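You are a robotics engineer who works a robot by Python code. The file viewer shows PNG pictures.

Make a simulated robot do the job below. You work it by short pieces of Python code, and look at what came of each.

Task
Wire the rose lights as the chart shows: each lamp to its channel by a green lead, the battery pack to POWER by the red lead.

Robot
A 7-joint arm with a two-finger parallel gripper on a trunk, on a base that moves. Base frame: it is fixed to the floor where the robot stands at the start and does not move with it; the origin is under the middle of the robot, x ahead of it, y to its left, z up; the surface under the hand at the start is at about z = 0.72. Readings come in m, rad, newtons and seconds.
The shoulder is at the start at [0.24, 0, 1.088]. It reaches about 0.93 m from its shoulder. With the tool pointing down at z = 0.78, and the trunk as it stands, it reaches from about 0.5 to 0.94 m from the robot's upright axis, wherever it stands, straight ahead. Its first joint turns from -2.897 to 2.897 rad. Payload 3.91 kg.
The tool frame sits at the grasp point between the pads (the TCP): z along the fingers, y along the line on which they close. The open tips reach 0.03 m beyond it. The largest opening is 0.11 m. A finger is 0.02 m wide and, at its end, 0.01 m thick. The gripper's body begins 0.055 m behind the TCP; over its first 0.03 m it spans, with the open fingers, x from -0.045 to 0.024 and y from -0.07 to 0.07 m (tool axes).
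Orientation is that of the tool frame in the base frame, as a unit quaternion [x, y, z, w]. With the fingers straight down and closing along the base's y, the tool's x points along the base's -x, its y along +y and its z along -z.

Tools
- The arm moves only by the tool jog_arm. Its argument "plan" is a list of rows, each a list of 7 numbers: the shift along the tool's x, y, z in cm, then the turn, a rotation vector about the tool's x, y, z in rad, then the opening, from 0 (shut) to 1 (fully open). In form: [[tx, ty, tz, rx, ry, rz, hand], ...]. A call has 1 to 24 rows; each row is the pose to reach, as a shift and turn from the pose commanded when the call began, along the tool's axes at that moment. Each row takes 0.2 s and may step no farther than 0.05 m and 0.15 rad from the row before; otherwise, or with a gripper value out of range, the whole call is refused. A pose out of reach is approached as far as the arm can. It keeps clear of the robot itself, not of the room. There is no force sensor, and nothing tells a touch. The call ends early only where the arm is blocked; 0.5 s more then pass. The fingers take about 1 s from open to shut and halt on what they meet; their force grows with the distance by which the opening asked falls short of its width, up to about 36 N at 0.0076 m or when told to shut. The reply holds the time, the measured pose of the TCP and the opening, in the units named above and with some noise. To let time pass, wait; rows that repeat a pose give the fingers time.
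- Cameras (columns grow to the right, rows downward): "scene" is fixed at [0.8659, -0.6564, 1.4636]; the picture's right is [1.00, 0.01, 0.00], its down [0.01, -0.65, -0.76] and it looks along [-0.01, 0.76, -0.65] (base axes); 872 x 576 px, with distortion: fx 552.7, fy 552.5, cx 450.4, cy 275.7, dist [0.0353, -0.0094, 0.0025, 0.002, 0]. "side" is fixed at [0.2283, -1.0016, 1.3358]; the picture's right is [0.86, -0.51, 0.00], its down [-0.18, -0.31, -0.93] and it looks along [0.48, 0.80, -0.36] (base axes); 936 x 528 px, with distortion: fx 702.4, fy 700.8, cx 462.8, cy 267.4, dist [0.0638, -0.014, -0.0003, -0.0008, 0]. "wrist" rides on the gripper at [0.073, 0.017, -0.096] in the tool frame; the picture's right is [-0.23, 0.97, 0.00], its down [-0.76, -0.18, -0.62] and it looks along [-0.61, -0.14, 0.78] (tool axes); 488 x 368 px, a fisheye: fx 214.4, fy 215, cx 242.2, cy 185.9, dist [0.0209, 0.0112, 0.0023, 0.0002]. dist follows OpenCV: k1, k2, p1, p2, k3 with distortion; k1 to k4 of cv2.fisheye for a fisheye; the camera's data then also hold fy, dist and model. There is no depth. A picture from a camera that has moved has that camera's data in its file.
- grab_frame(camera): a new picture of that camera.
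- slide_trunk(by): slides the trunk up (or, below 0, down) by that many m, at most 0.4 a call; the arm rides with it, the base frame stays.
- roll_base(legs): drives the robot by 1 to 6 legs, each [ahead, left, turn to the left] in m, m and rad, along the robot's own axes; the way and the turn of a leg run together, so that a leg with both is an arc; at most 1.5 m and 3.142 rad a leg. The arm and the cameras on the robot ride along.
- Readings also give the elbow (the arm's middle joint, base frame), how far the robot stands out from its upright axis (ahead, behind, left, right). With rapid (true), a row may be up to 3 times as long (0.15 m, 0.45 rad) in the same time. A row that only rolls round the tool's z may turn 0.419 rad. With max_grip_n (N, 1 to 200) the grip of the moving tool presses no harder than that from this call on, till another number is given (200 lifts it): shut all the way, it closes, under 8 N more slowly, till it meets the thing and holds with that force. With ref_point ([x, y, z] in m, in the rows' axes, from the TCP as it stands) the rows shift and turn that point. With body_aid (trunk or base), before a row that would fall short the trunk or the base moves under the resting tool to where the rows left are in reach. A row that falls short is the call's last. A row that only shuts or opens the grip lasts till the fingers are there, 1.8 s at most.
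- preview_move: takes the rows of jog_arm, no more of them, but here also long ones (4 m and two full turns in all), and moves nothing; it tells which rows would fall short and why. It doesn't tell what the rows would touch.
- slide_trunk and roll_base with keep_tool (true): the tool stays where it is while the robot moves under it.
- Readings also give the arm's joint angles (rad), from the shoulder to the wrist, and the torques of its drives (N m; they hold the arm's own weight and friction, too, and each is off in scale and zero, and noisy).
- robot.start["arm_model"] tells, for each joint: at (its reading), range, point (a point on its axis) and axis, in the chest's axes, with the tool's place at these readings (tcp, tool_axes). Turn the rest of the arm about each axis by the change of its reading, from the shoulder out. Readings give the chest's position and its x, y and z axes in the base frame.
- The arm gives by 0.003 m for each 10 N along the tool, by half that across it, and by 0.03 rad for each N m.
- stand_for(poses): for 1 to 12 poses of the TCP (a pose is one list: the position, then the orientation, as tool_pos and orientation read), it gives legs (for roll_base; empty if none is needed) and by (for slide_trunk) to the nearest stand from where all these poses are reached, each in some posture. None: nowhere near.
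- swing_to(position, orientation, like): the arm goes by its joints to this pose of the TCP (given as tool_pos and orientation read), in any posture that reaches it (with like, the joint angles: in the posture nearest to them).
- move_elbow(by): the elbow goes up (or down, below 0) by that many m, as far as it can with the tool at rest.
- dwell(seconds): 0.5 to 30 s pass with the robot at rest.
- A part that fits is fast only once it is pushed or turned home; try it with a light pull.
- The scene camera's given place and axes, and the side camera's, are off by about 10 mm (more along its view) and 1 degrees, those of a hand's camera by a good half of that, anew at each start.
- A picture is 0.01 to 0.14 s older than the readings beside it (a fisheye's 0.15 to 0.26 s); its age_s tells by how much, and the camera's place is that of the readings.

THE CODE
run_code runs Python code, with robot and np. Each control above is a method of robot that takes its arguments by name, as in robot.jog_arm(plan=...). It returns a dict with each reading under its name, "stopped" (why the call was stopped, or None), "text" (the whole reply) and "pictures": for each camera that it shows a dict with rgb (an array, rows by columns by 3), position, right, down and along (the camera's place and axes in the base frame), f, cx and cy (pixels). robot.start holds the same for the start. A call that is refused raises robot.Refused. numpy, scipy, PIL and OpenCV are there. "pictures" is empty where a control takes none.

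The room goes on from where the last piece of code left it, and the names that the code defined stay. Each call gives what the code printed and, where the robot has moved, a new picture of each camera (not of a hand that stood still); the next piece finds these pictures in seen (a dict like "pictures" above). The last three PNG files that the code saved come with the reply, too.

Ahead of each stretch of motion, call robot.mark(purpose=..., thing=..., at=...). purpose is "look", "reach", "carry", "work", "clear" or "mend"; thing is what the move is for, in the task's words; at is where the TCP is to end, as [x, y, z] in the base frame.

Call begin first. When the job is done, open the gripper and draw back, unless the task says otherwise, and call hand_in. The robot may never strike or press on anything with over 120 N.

Request:
begin()

```text
The code runs in /workdir/runs/start0.
clock: 0.0
tool_pos: [0.626, -0.1598, 0.9926]
orientation: [0.0, 1.0, 0.0, 0.0]
width: 0.1102
joint angles: [1.447, 1.745, -1.375, 2.061, -1.325, 1.656, -2.499]
joint torques: [1.92, 14.46, 8.04, -1.33, 0.08, 0.14, -0.36]
elbow: [0.3153, -0.3445, 1.157]
trunk travel left (down, up): [-0.603, 0.079]
robot x, y, heading: [-0.0025, 0.0016, -0.0]
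stands out: [0.676, 0.34, 0.34, 0.418]
chest position: [0.1397, 0.0004, 1.0885]
chest axes: [[1.0, 0.0, 0.0], [0.0, 1.0, 0.0], [0.0, 0.0, 1.0]]
at 0 s; pictures: scene, wrist, side
```

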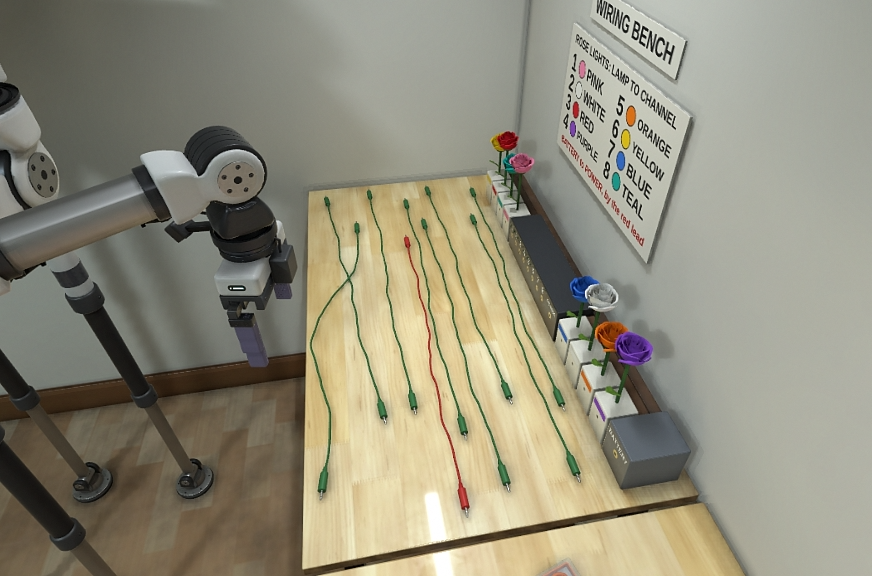

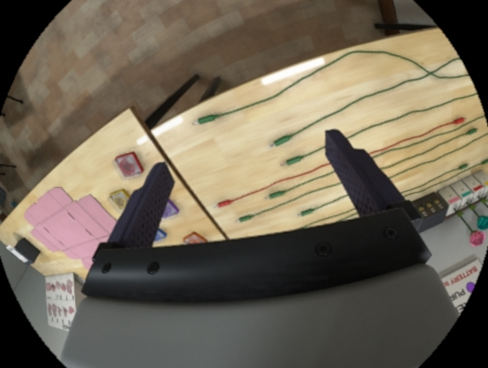

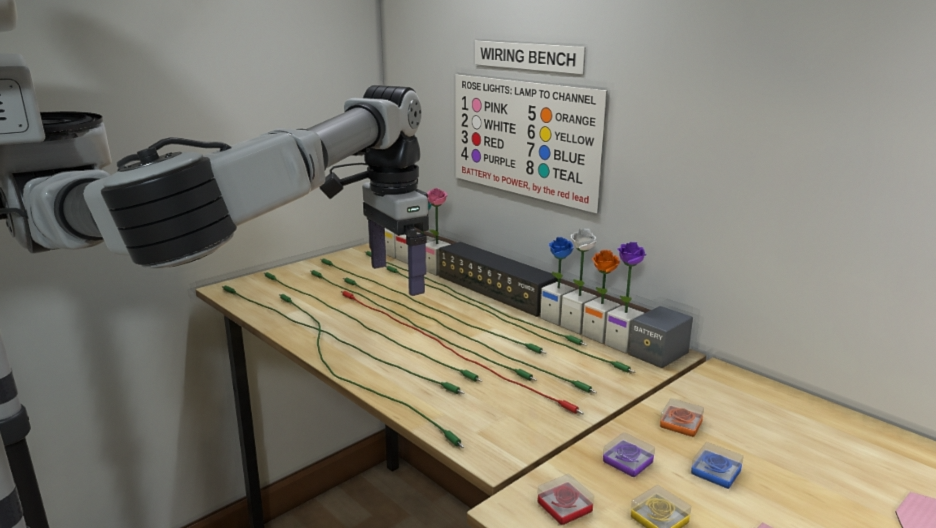

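```python
import cv2, json
from PIL import Image
print(robot.start.keys())
for k,v in robot.start.items():
    if k!='pictures': print(k, v)
for c,p in robot.start['pictures'].items():
    print(c, {k:(v if k!='rgb' else v.shape) for k,v in p.items()})
def crop(img, box, s, name):
    x0,y0,x1,y1=box
    im=cv2.resize(np.ascontiguousarray(img[y0:y1,x0:x1]),None,fx=s,fy=s,interpolation=cv2.INTER_CUBIC)
    Image.fromarray(im).save(name)
P=robot.start['pictures']
crop(P['side']['rgb'],(350,170,720,400),4,'a.png')
crop(P['scene']['rgb'],(290,120,720,540),3,'b.png')
crop(P['wrist']['rgb'],(0,0,488,368),3,'c.png')
print([m for m in dir(robot) if not m.startswith('_')])
```

```text
dict_keys(['stopped', 'text', 'clock', 'tool_pos', 'orientation', 'width', 'joint angles', 'joint torques', 'elbow', 'trunk travel left (down, up)', 'robot x, y, heading', 'stands out', 'chest position', 'chest axes', 'pictures', 'arm_model'])
stopped None
text clock: 0.0
tool_pos: [0.626, -0.1598, 0.9926]
orientation: [0.0, 1.0, 0.0, 0.0]
width: 0.1102
joint angles: [1.447, 1.745, -1.375, 2.061, -1.325, 1.656, -2.499]
joint torques: [1.92, 14.46, 8.04, -1.33, 0.08, 0.14, -0.36]
elbow: [0.3153, -0.3445, 1.157]
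trunk travel left (down, up): [-0.603, 0.079]
robot x, y, heading: [-0.0025, 0.0016, -0.0]
stands out: [0.676, 0.34, 0.34, 0.418]
chest position: [0.1397, 0.0004, 1.0885]
chest axes: [[1.0, 0.0, 0.0], [0.0, 1.0, 0.0], [0.0, 0.0, 1.0]]
clock 0.0
tool_pos [0.626, -0.1598, 0.9926]
orientation [0.0, 1.0, 0.0, 0.0]
width 0.1102
joint angles [1.447, 1.745, -1.375, 2.061, -1.325, 1.656, -2.499]
joint torques [1.92, 14.46, 8.04, -1.33, 0.08, 0.14, -0.36]
elbow [0.3153, -0.3445, 1.157]
trunk travel left (down, up) [-0.603, 0.079]
robot x, y, heading [-0.0025, 0.0016, -0.0]
stands out [0.676, 0.34, 0.34, 0.418]
chest position [0.1397, 0.0004, 1.0885]
chest axes [[1.0, 0.0, 0.0], [0.0, 1.0, 0.0], [0.0, 0.0, 1.0]]
arm_model {'at': [1.44775, 1.74568, -1.37584, 2.06158, -1.32418, 1.65702, -2.49984], 'range': [[-2.86234, 2.86234], [-1.15192, 2.16421], [-2.56563, 2.56563], [0.03491, 2.56563], [-2.86234, 2.86234], [-2.00713, 2.00713], [-3.00197, 3.00197]], 'point': [[0.1, 0.0, 0.1], [0.1, 0.0, 0.0], [0.1131, -0.1055, 0.0188], [0.1777, -0.3464, 0.0693], [0.2896, -0.3055, 0.0879], [0.4849, -0.1595, 0.109], [0.4849, -0.1595, 0.039]], 'axis': [[0.0, 0.0, -1.0], [-0.9924, -0.1228, 0.0], [0.1209, -0.9773, 0.1739], [-0.2131, 0.1456, 0.9661], [0.7981, 0.5964, 0.0862], [-0.5986, 0.801, 0.0], [0.0001, 0.0, -1.0]], 'slides': [False, False, False, False, False, False, False], 'tcp': [0.4849, -0.1595, -0.096], 'tool_axes': [[-1.0, 0.0, -0.0001], [0.0, 1.0, 0.0], [0.0001, 0.0, -1.0]]}
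scene {'position': array([ 0.8659, -0.6564,  1.4636]), 'right': array([0.9999, 0.0123, 0.    ]), 'down': array([ 0.008 , -0.649 , -0.7607]), 'along': array([-0.0093,  0.7607, -0.6491]), 'f': 552.7, 'cx': 450.4, 'cy': 275.7, 'fy': 552.5, 'dist': array([ 0.0353, -0.0094,  0.0025,  0.002 ,  0.    ]), 'model': 'radial', 'age_s': 0.038, 'rgb': (576, 872, 3)}
wrist {'position': array([ 0.5499, -0.1422,  1.0884]), 'right': array([ 2.272e-01,  9.738e-01, -4.000e-04]), 'down': array([ 0.7615, -0.1773,  0.6234]), 'along': array([ 0.607 , -0.142 , -0.7818]), 'f': 214.4, 'cx': 242.2, 'cy': 185.9, 'fy': 215.0, 'dist': array([0.0209, 0.0112, 0.0023, 0.0002]), 'model': 'fisheye', 'age_s': 0.18, 'rgb': (368, 488, 3)}
side {'position': array([ 0.2283, -1.0016,  1.3358]), 'right': array([ 0.86  , -0.5103,  0.    ]), 'down': array([-0.1824, -0.3074, -0.9339]), 'along': array([ 0.4766,  0.8032, -0.3574]), 'f': 702.4, 'cx': 462.8, 'cy': 267.4, 'fy': 700.8, 'dist': array([ 0.0638, -0.014 , -0.0003, -0.0008,  0.    ]), 'model': 'radial', 'age_s': 0.039, 'rgb': (528, 936, 3)}
['Refused', 'start']
at 0 s; pictures: a.png, b.png, c.png
```

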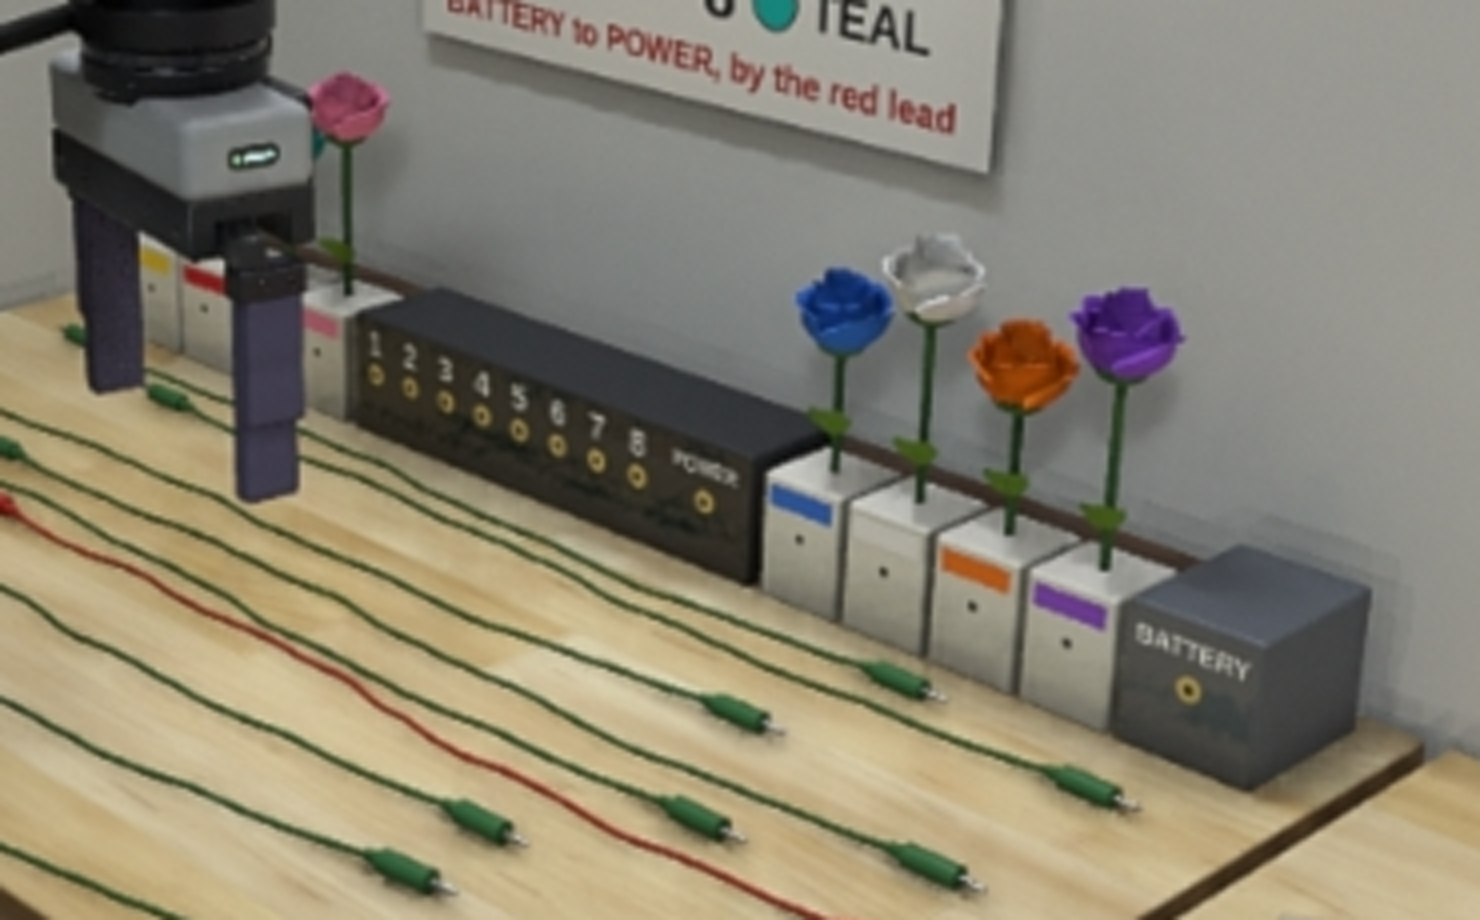

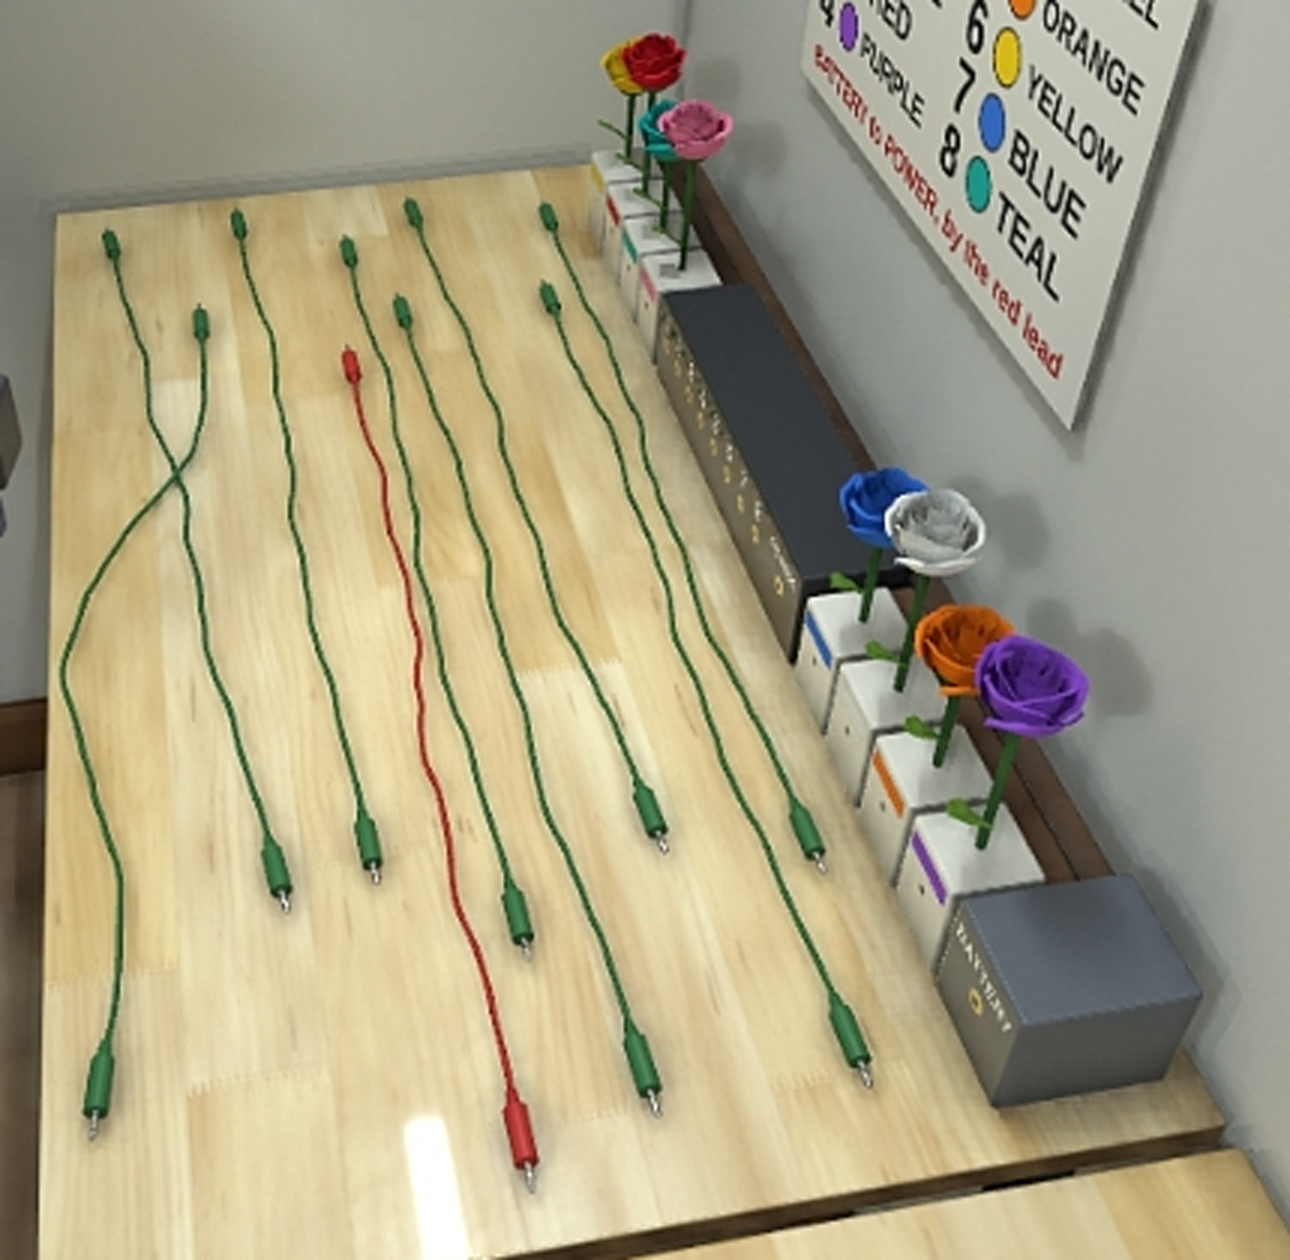

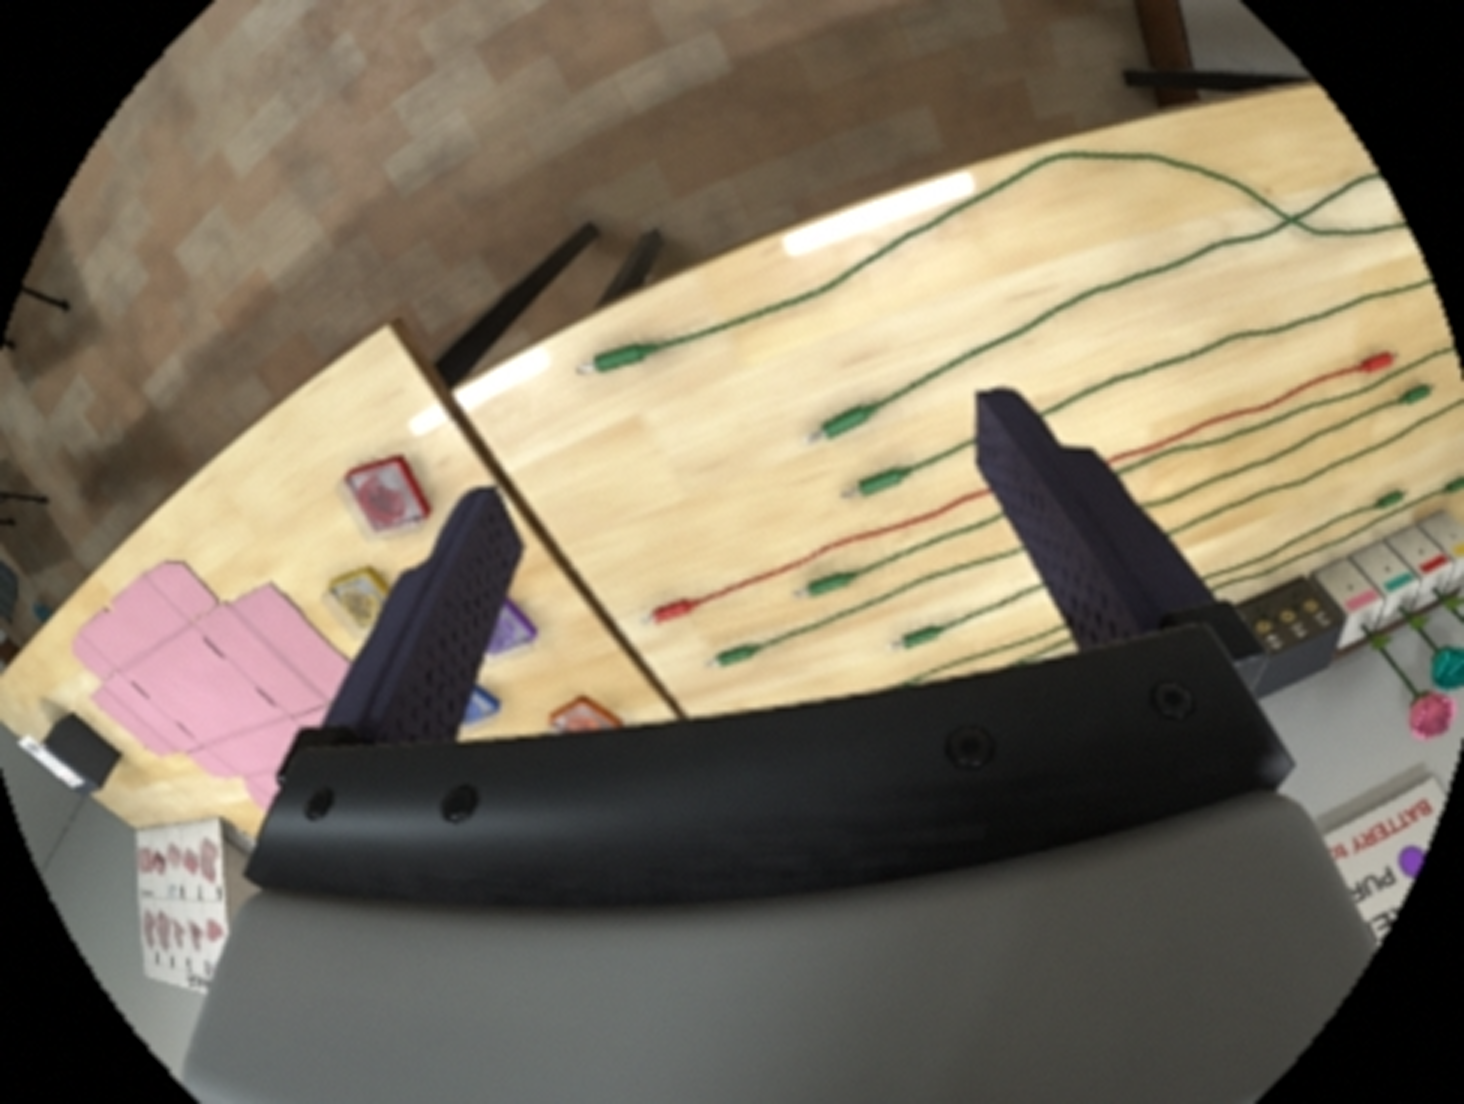

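```python
import time, pickle
from scipy.spatial.transform import Rotation as Rot
from scipy.optimize import least_squares
def grab(cam,n=1):
    acc=None
    for i in range(n):
        r=robot.grab_frame(camera=cam)
        p=r['pictures'][cam]
        acc=p['rgb'].astype(np.float32) if acc is None else acc+p['rgb']
    p=dict(p); p['rgbf']=acc/n; p['rgb']=np.clip(acc/n+0.5,0,255).astype(np.uint8)
    p['reading']={k:v for k,v in r.items() if k not in('pictures','text')}
    return p
t=time.time()
S0={c:grab(c,8) for c in ['scene','side','wrist']}
print(time.time()-t)
print(S0['wrist']['reading'])
def cropg(img, box, s, name=None, step=10, pts=None):
    x0,y0,x1,y1=box
    im=cv2.resize(np.ascontiguousarray(img[y0:y1,x0:x1]),None,fx=s,fy=s,interpolation=cv2.INTER_CUBIC)
    im=np.clip(im,0,255).astype(np.uint8).copy()
    if step:
        for x in range((x0//step+1)*step,x1,step):
            X=int((x-x0+0.5)*s); cv2.line(im,(X,0),(X,8),(255,0,0),1); cv2.putText(im,str(x),(X-12,20),cv2.FONT_HERSHEY_SIMPLEX,0.4,(255,0,0),1)
        for y in range((y0//step+1)*step,y1,step):
            Y=int((y-y0+0.5)*s); cv2.line(im,(0,Y),(8,Y),(255,0,0),1); cv2.putText(im,str(y),(10,Y+4),cv2.FONT_HERSHEY_SIMPLEX,0.4,(255,0,0),1)
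    if pts is not None:
        for p in pts:
            X=(p[0]-x0+0.5)*s-0.5;Y=(p[1]-y0+0.5)*s-0.5
            if np.isfinite(X) and abs(X)<1e4 and abs(Y)<1e4:
                cv2.circle(im,(int(X*16),int(Y*16)),2*16,(255,0,255),-1,cv2.LINE_AA,4)
    if name: Image.fromarray(im).save(name)
    return im
cropg(S0['side']['rgb'],(370,220,550,330),8,'a.png')
cropg(S0['side']['rgb'],(520,270,720,390),7,'b.png')
cropg(S0['scene']['rgb'],(540,300,720,510),6,'c.png')
```

```text
17.126140356063843
{'stopped': None, 'taken': ''}
at 0 s; pictures: a.png, b.png, c.png
```

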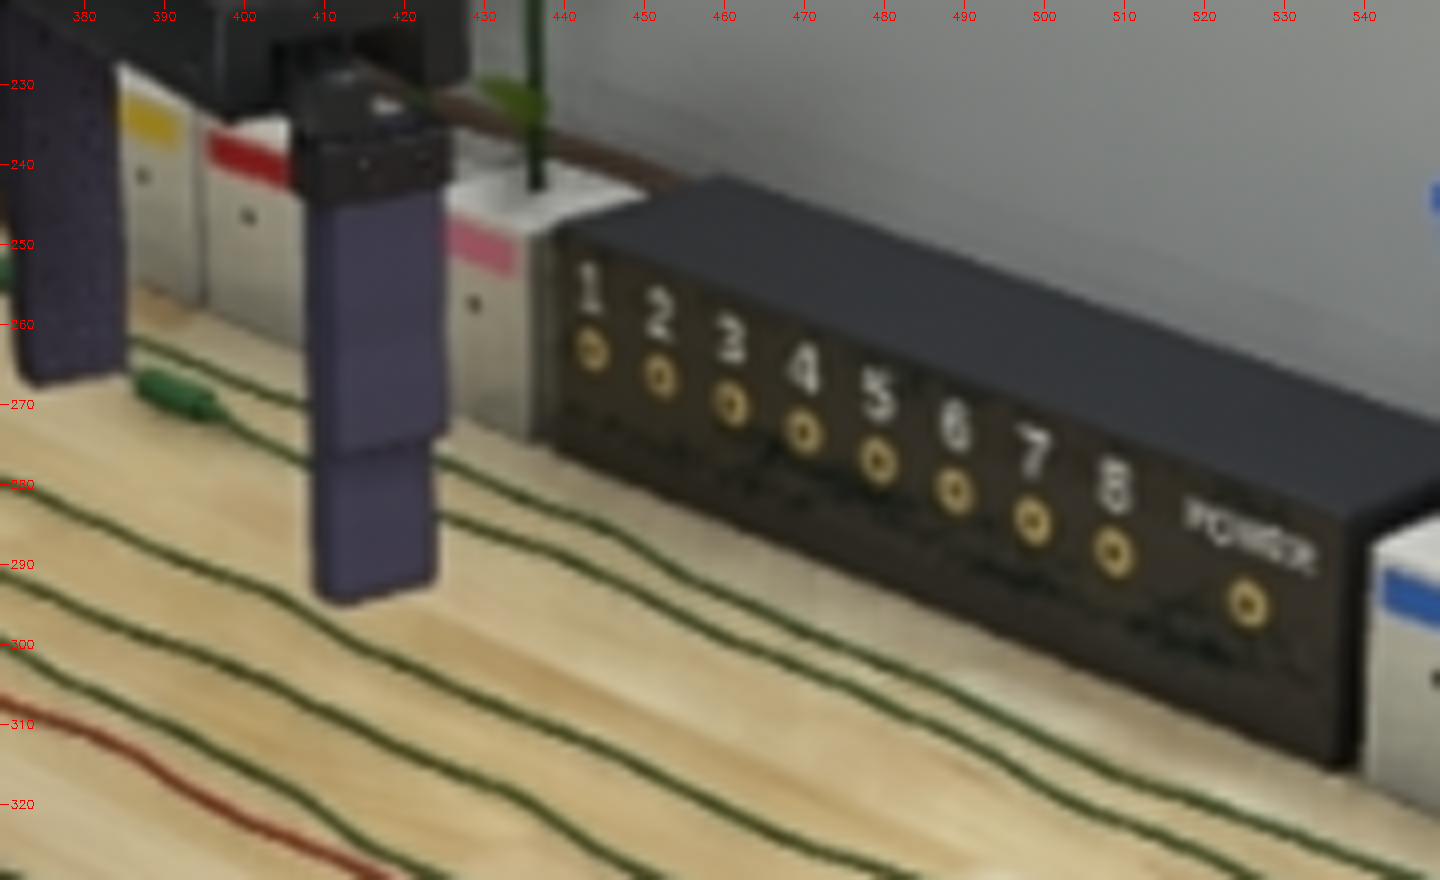

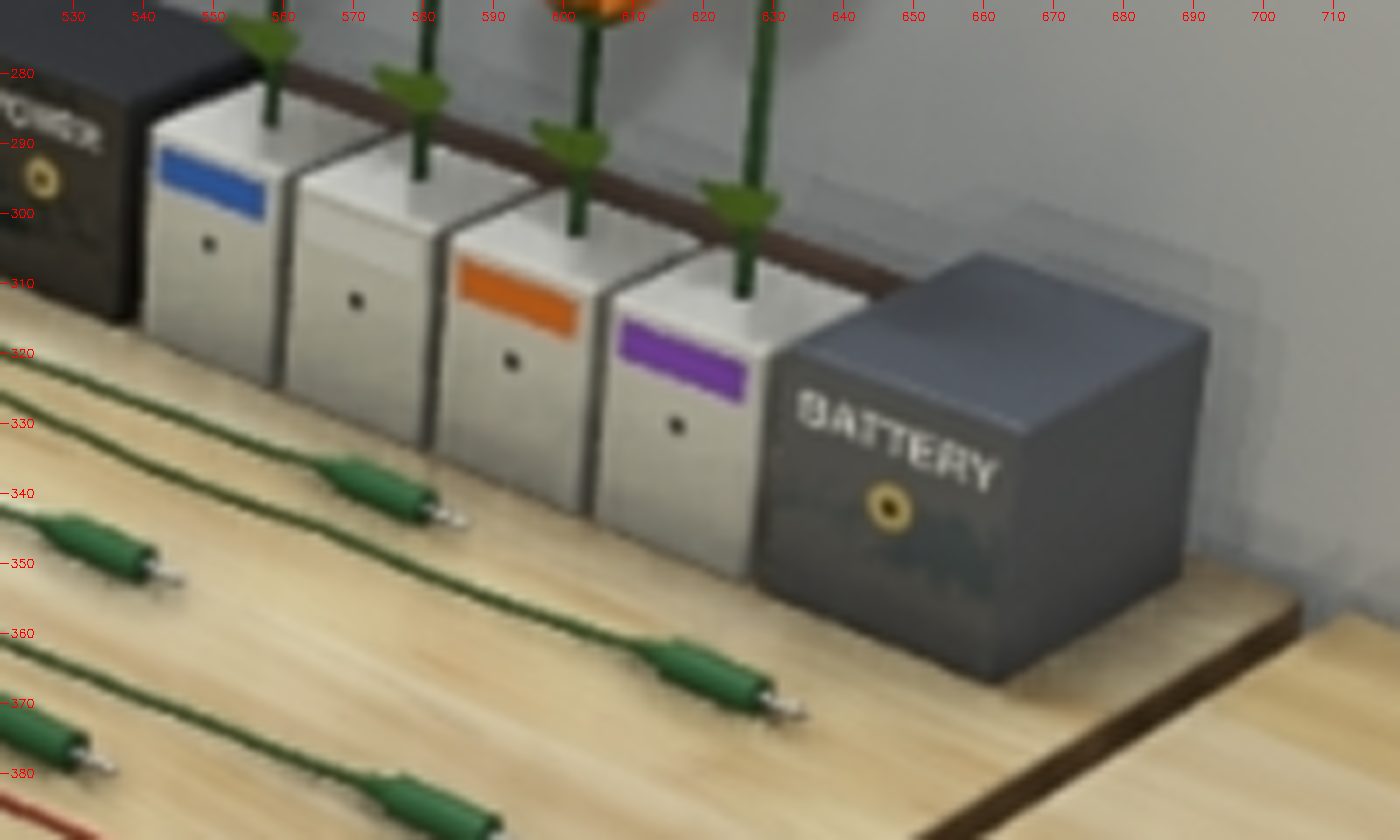

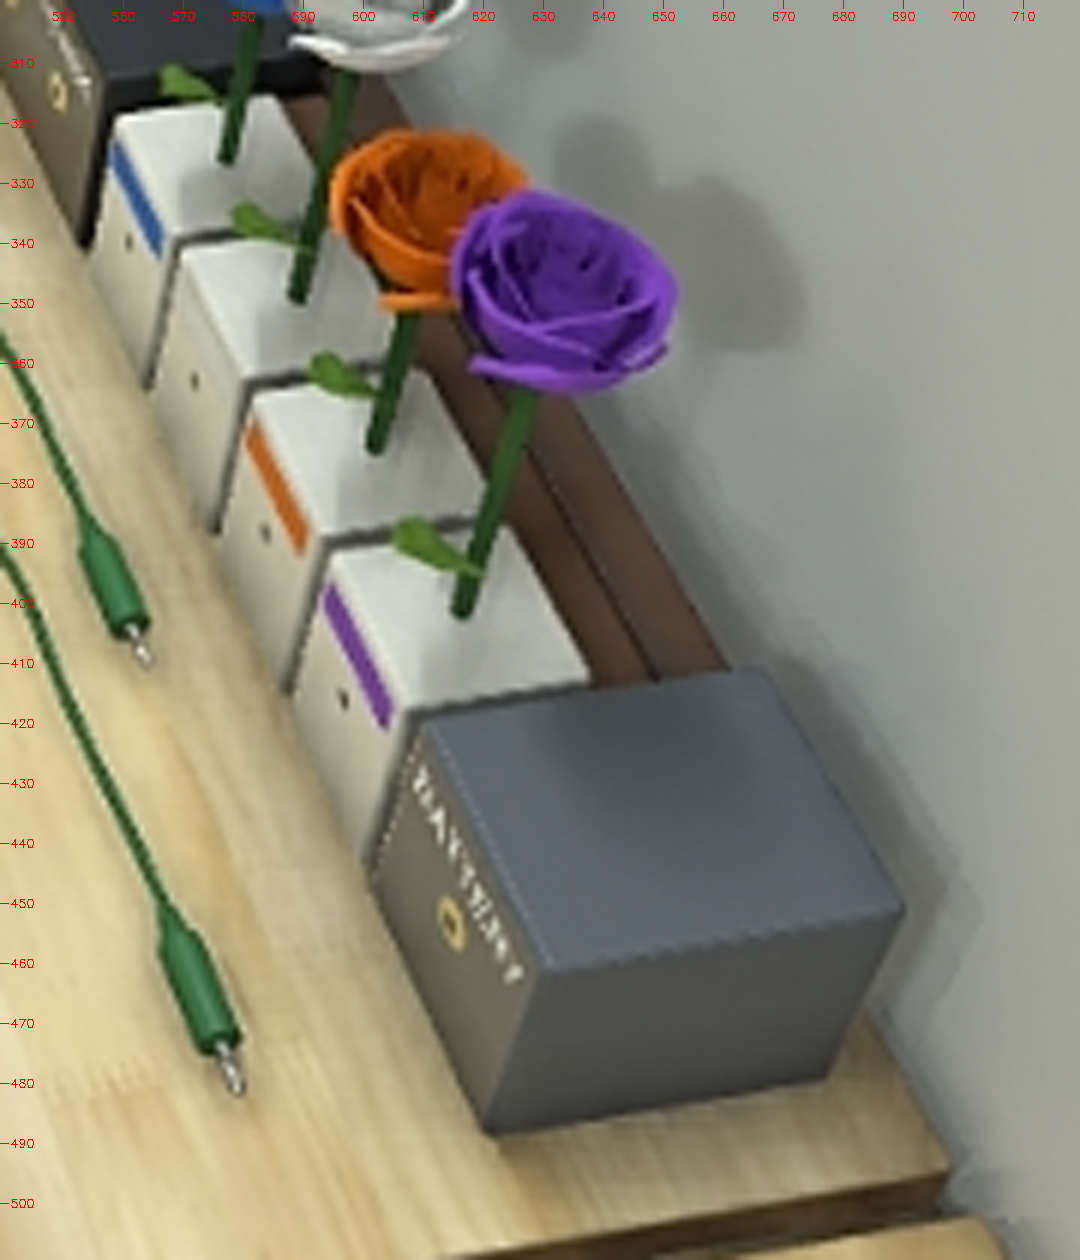

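```python
cropg(S0['scene']['rgb'],(295,165,555,345),6,'a.png')
cropg(S0['scene']['rgb'],(295,365,600,576),5,'b.png')
cropg(S0['side']['rgb'],(185,230,425,330),7,'c.png')
```

```text
at 0 s; pictures: a.png, b.png, c.png
```

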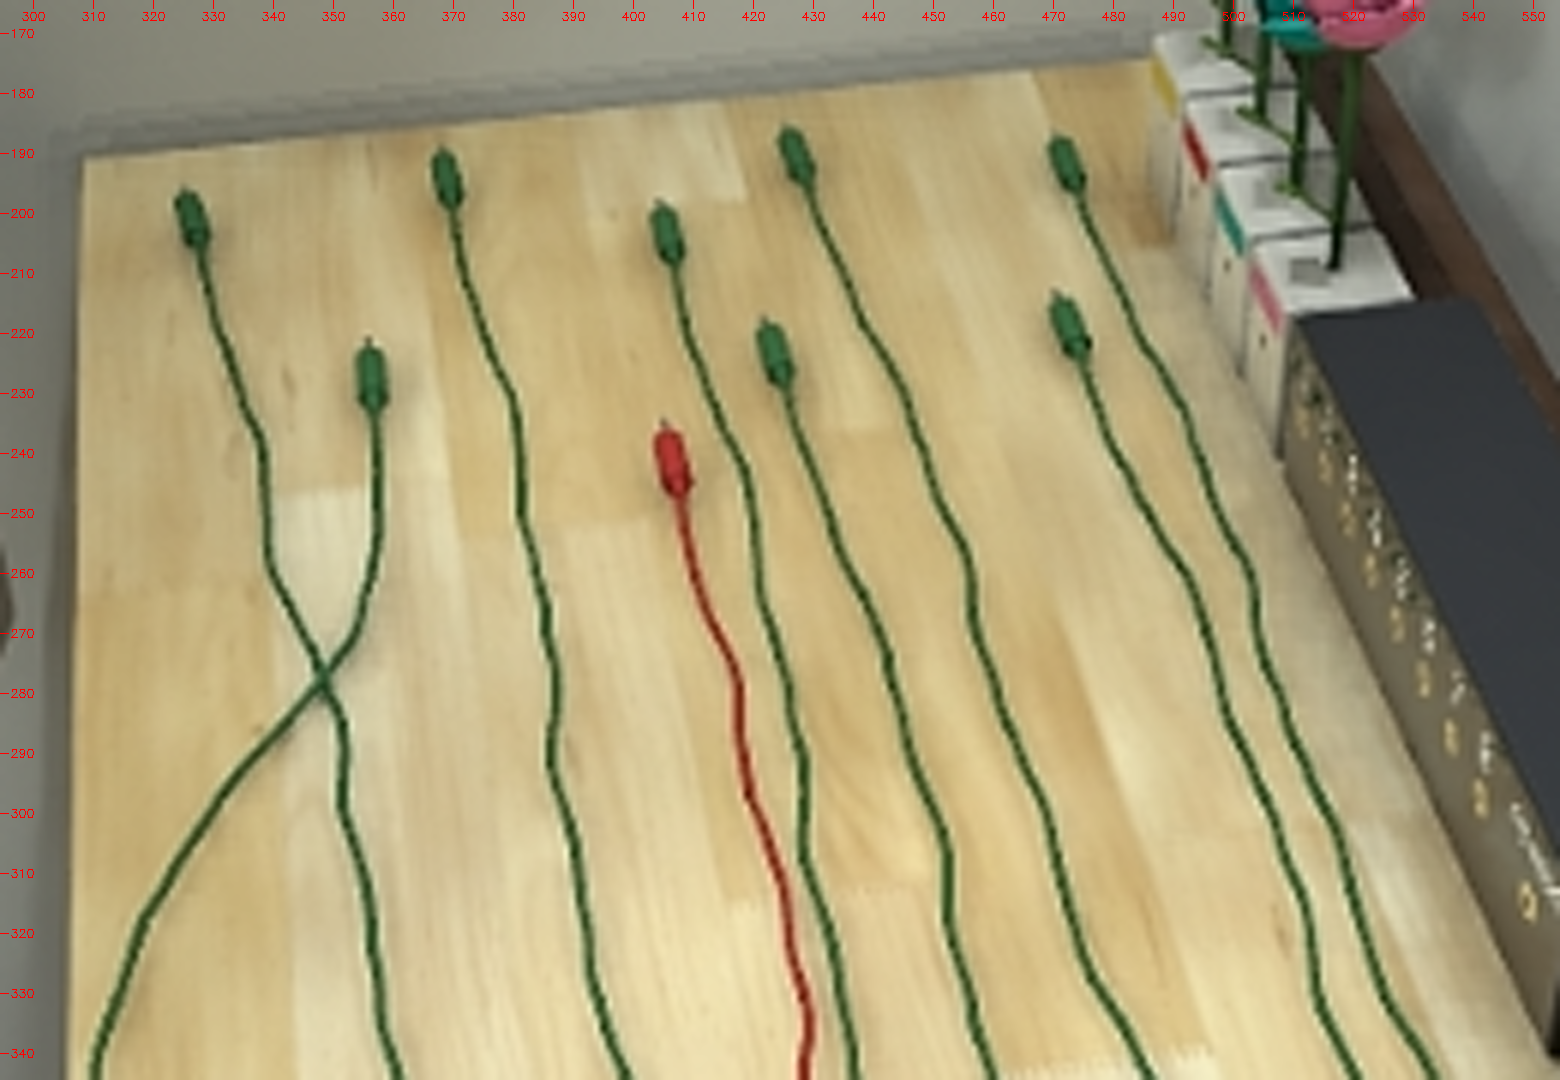

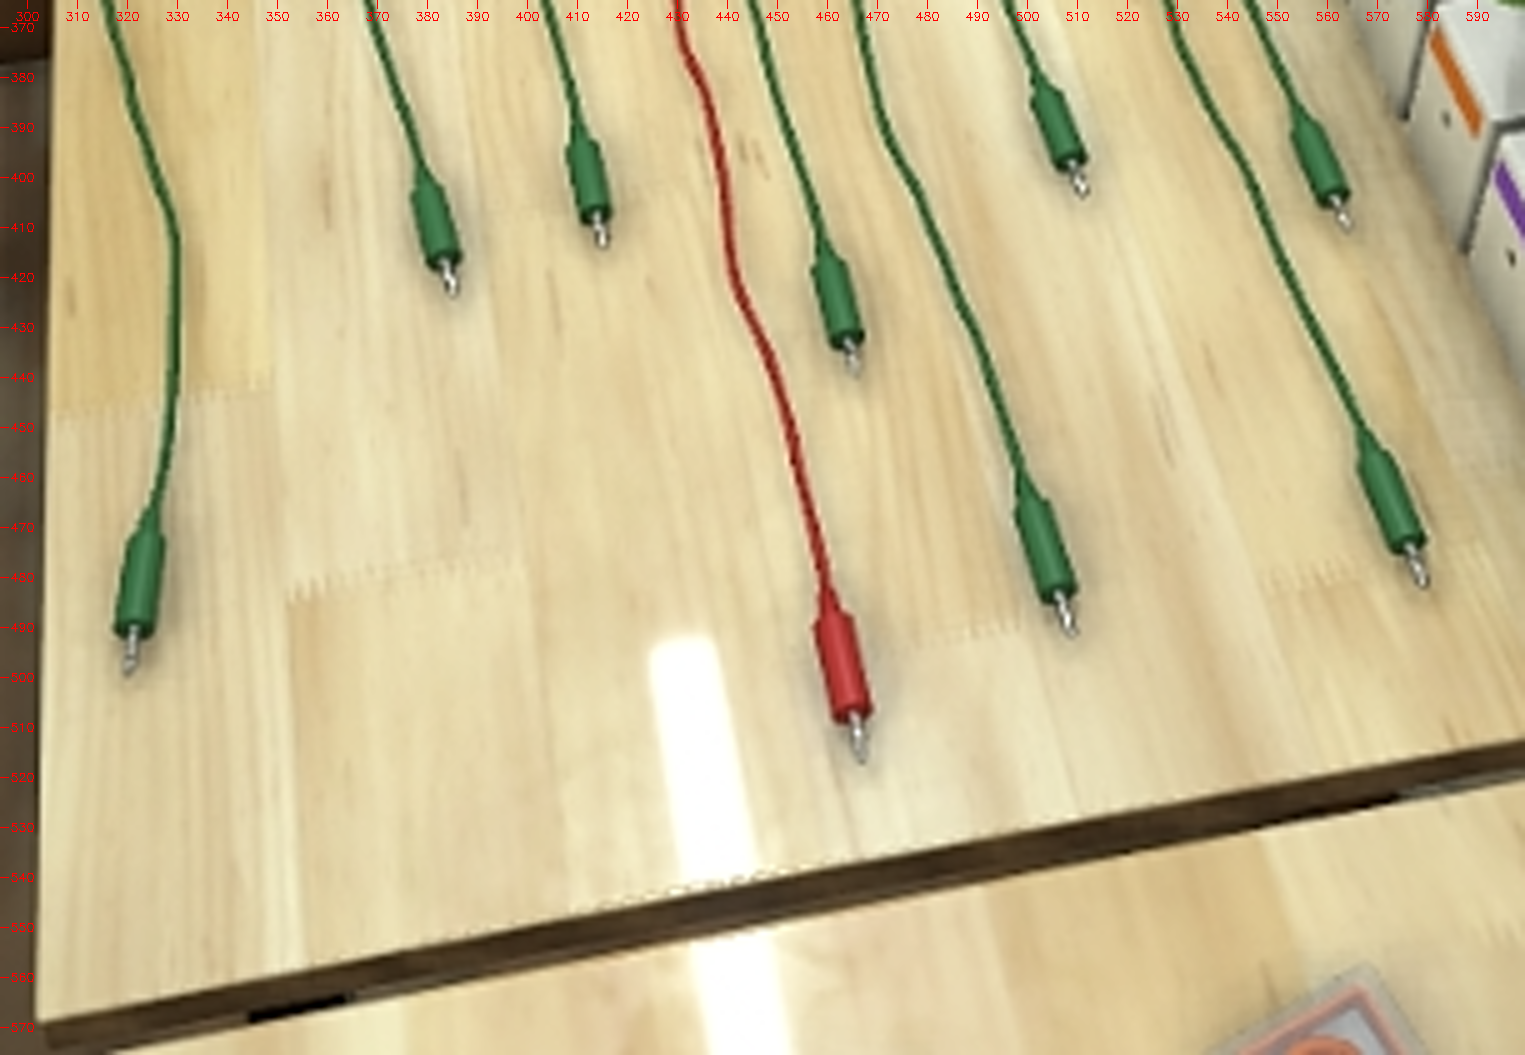

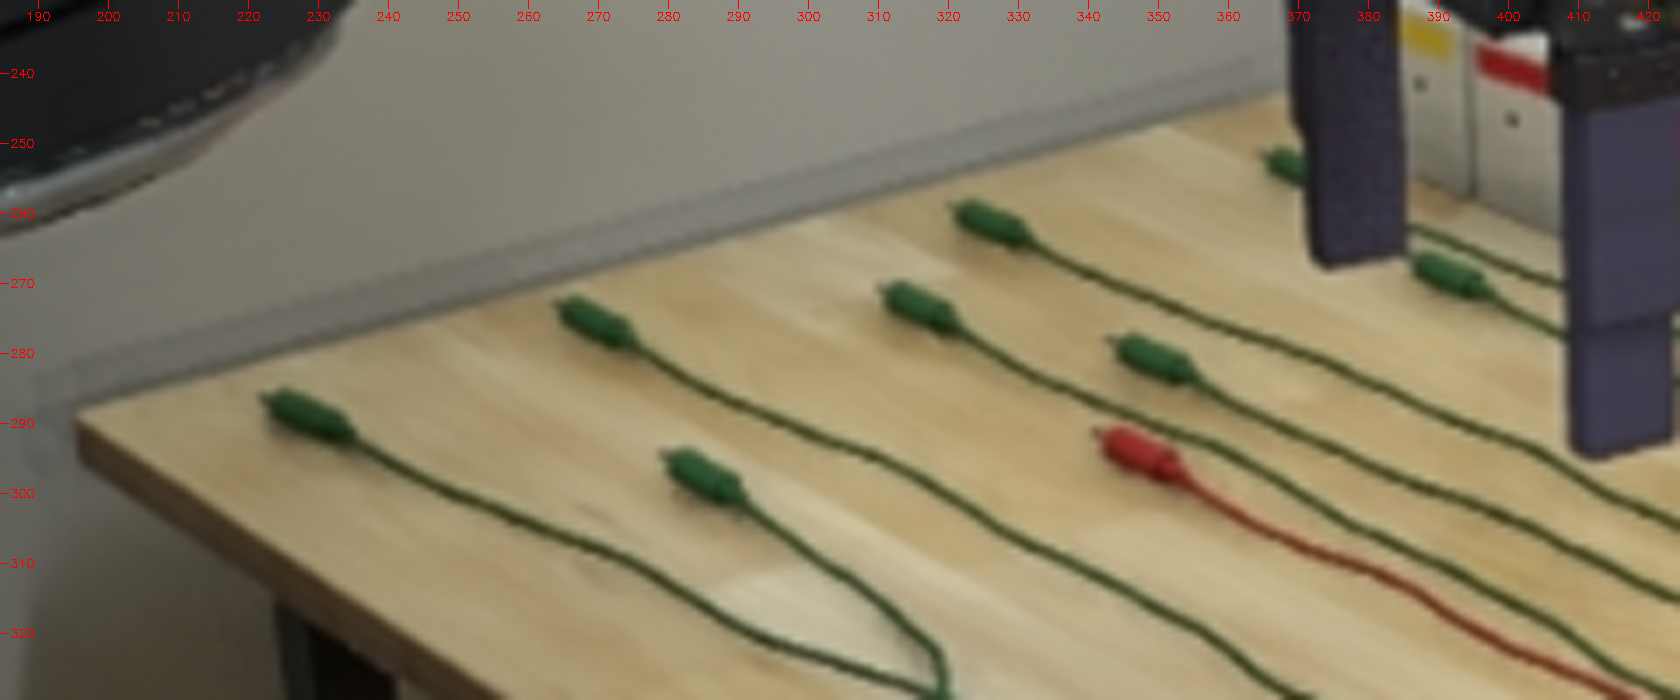

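```python
cropg(S0['side']['rgb'],(425,325,650,500),7,'a.png')
cropg(S0['wrist']['rgb'],(120,90,340,250),7,'b.png')
cropg(S0['wrist']['rgb'],(310,40,488,260),6,'c.png')
```

```text
at 0 s; pictures: a.png, b.png, c.png
```

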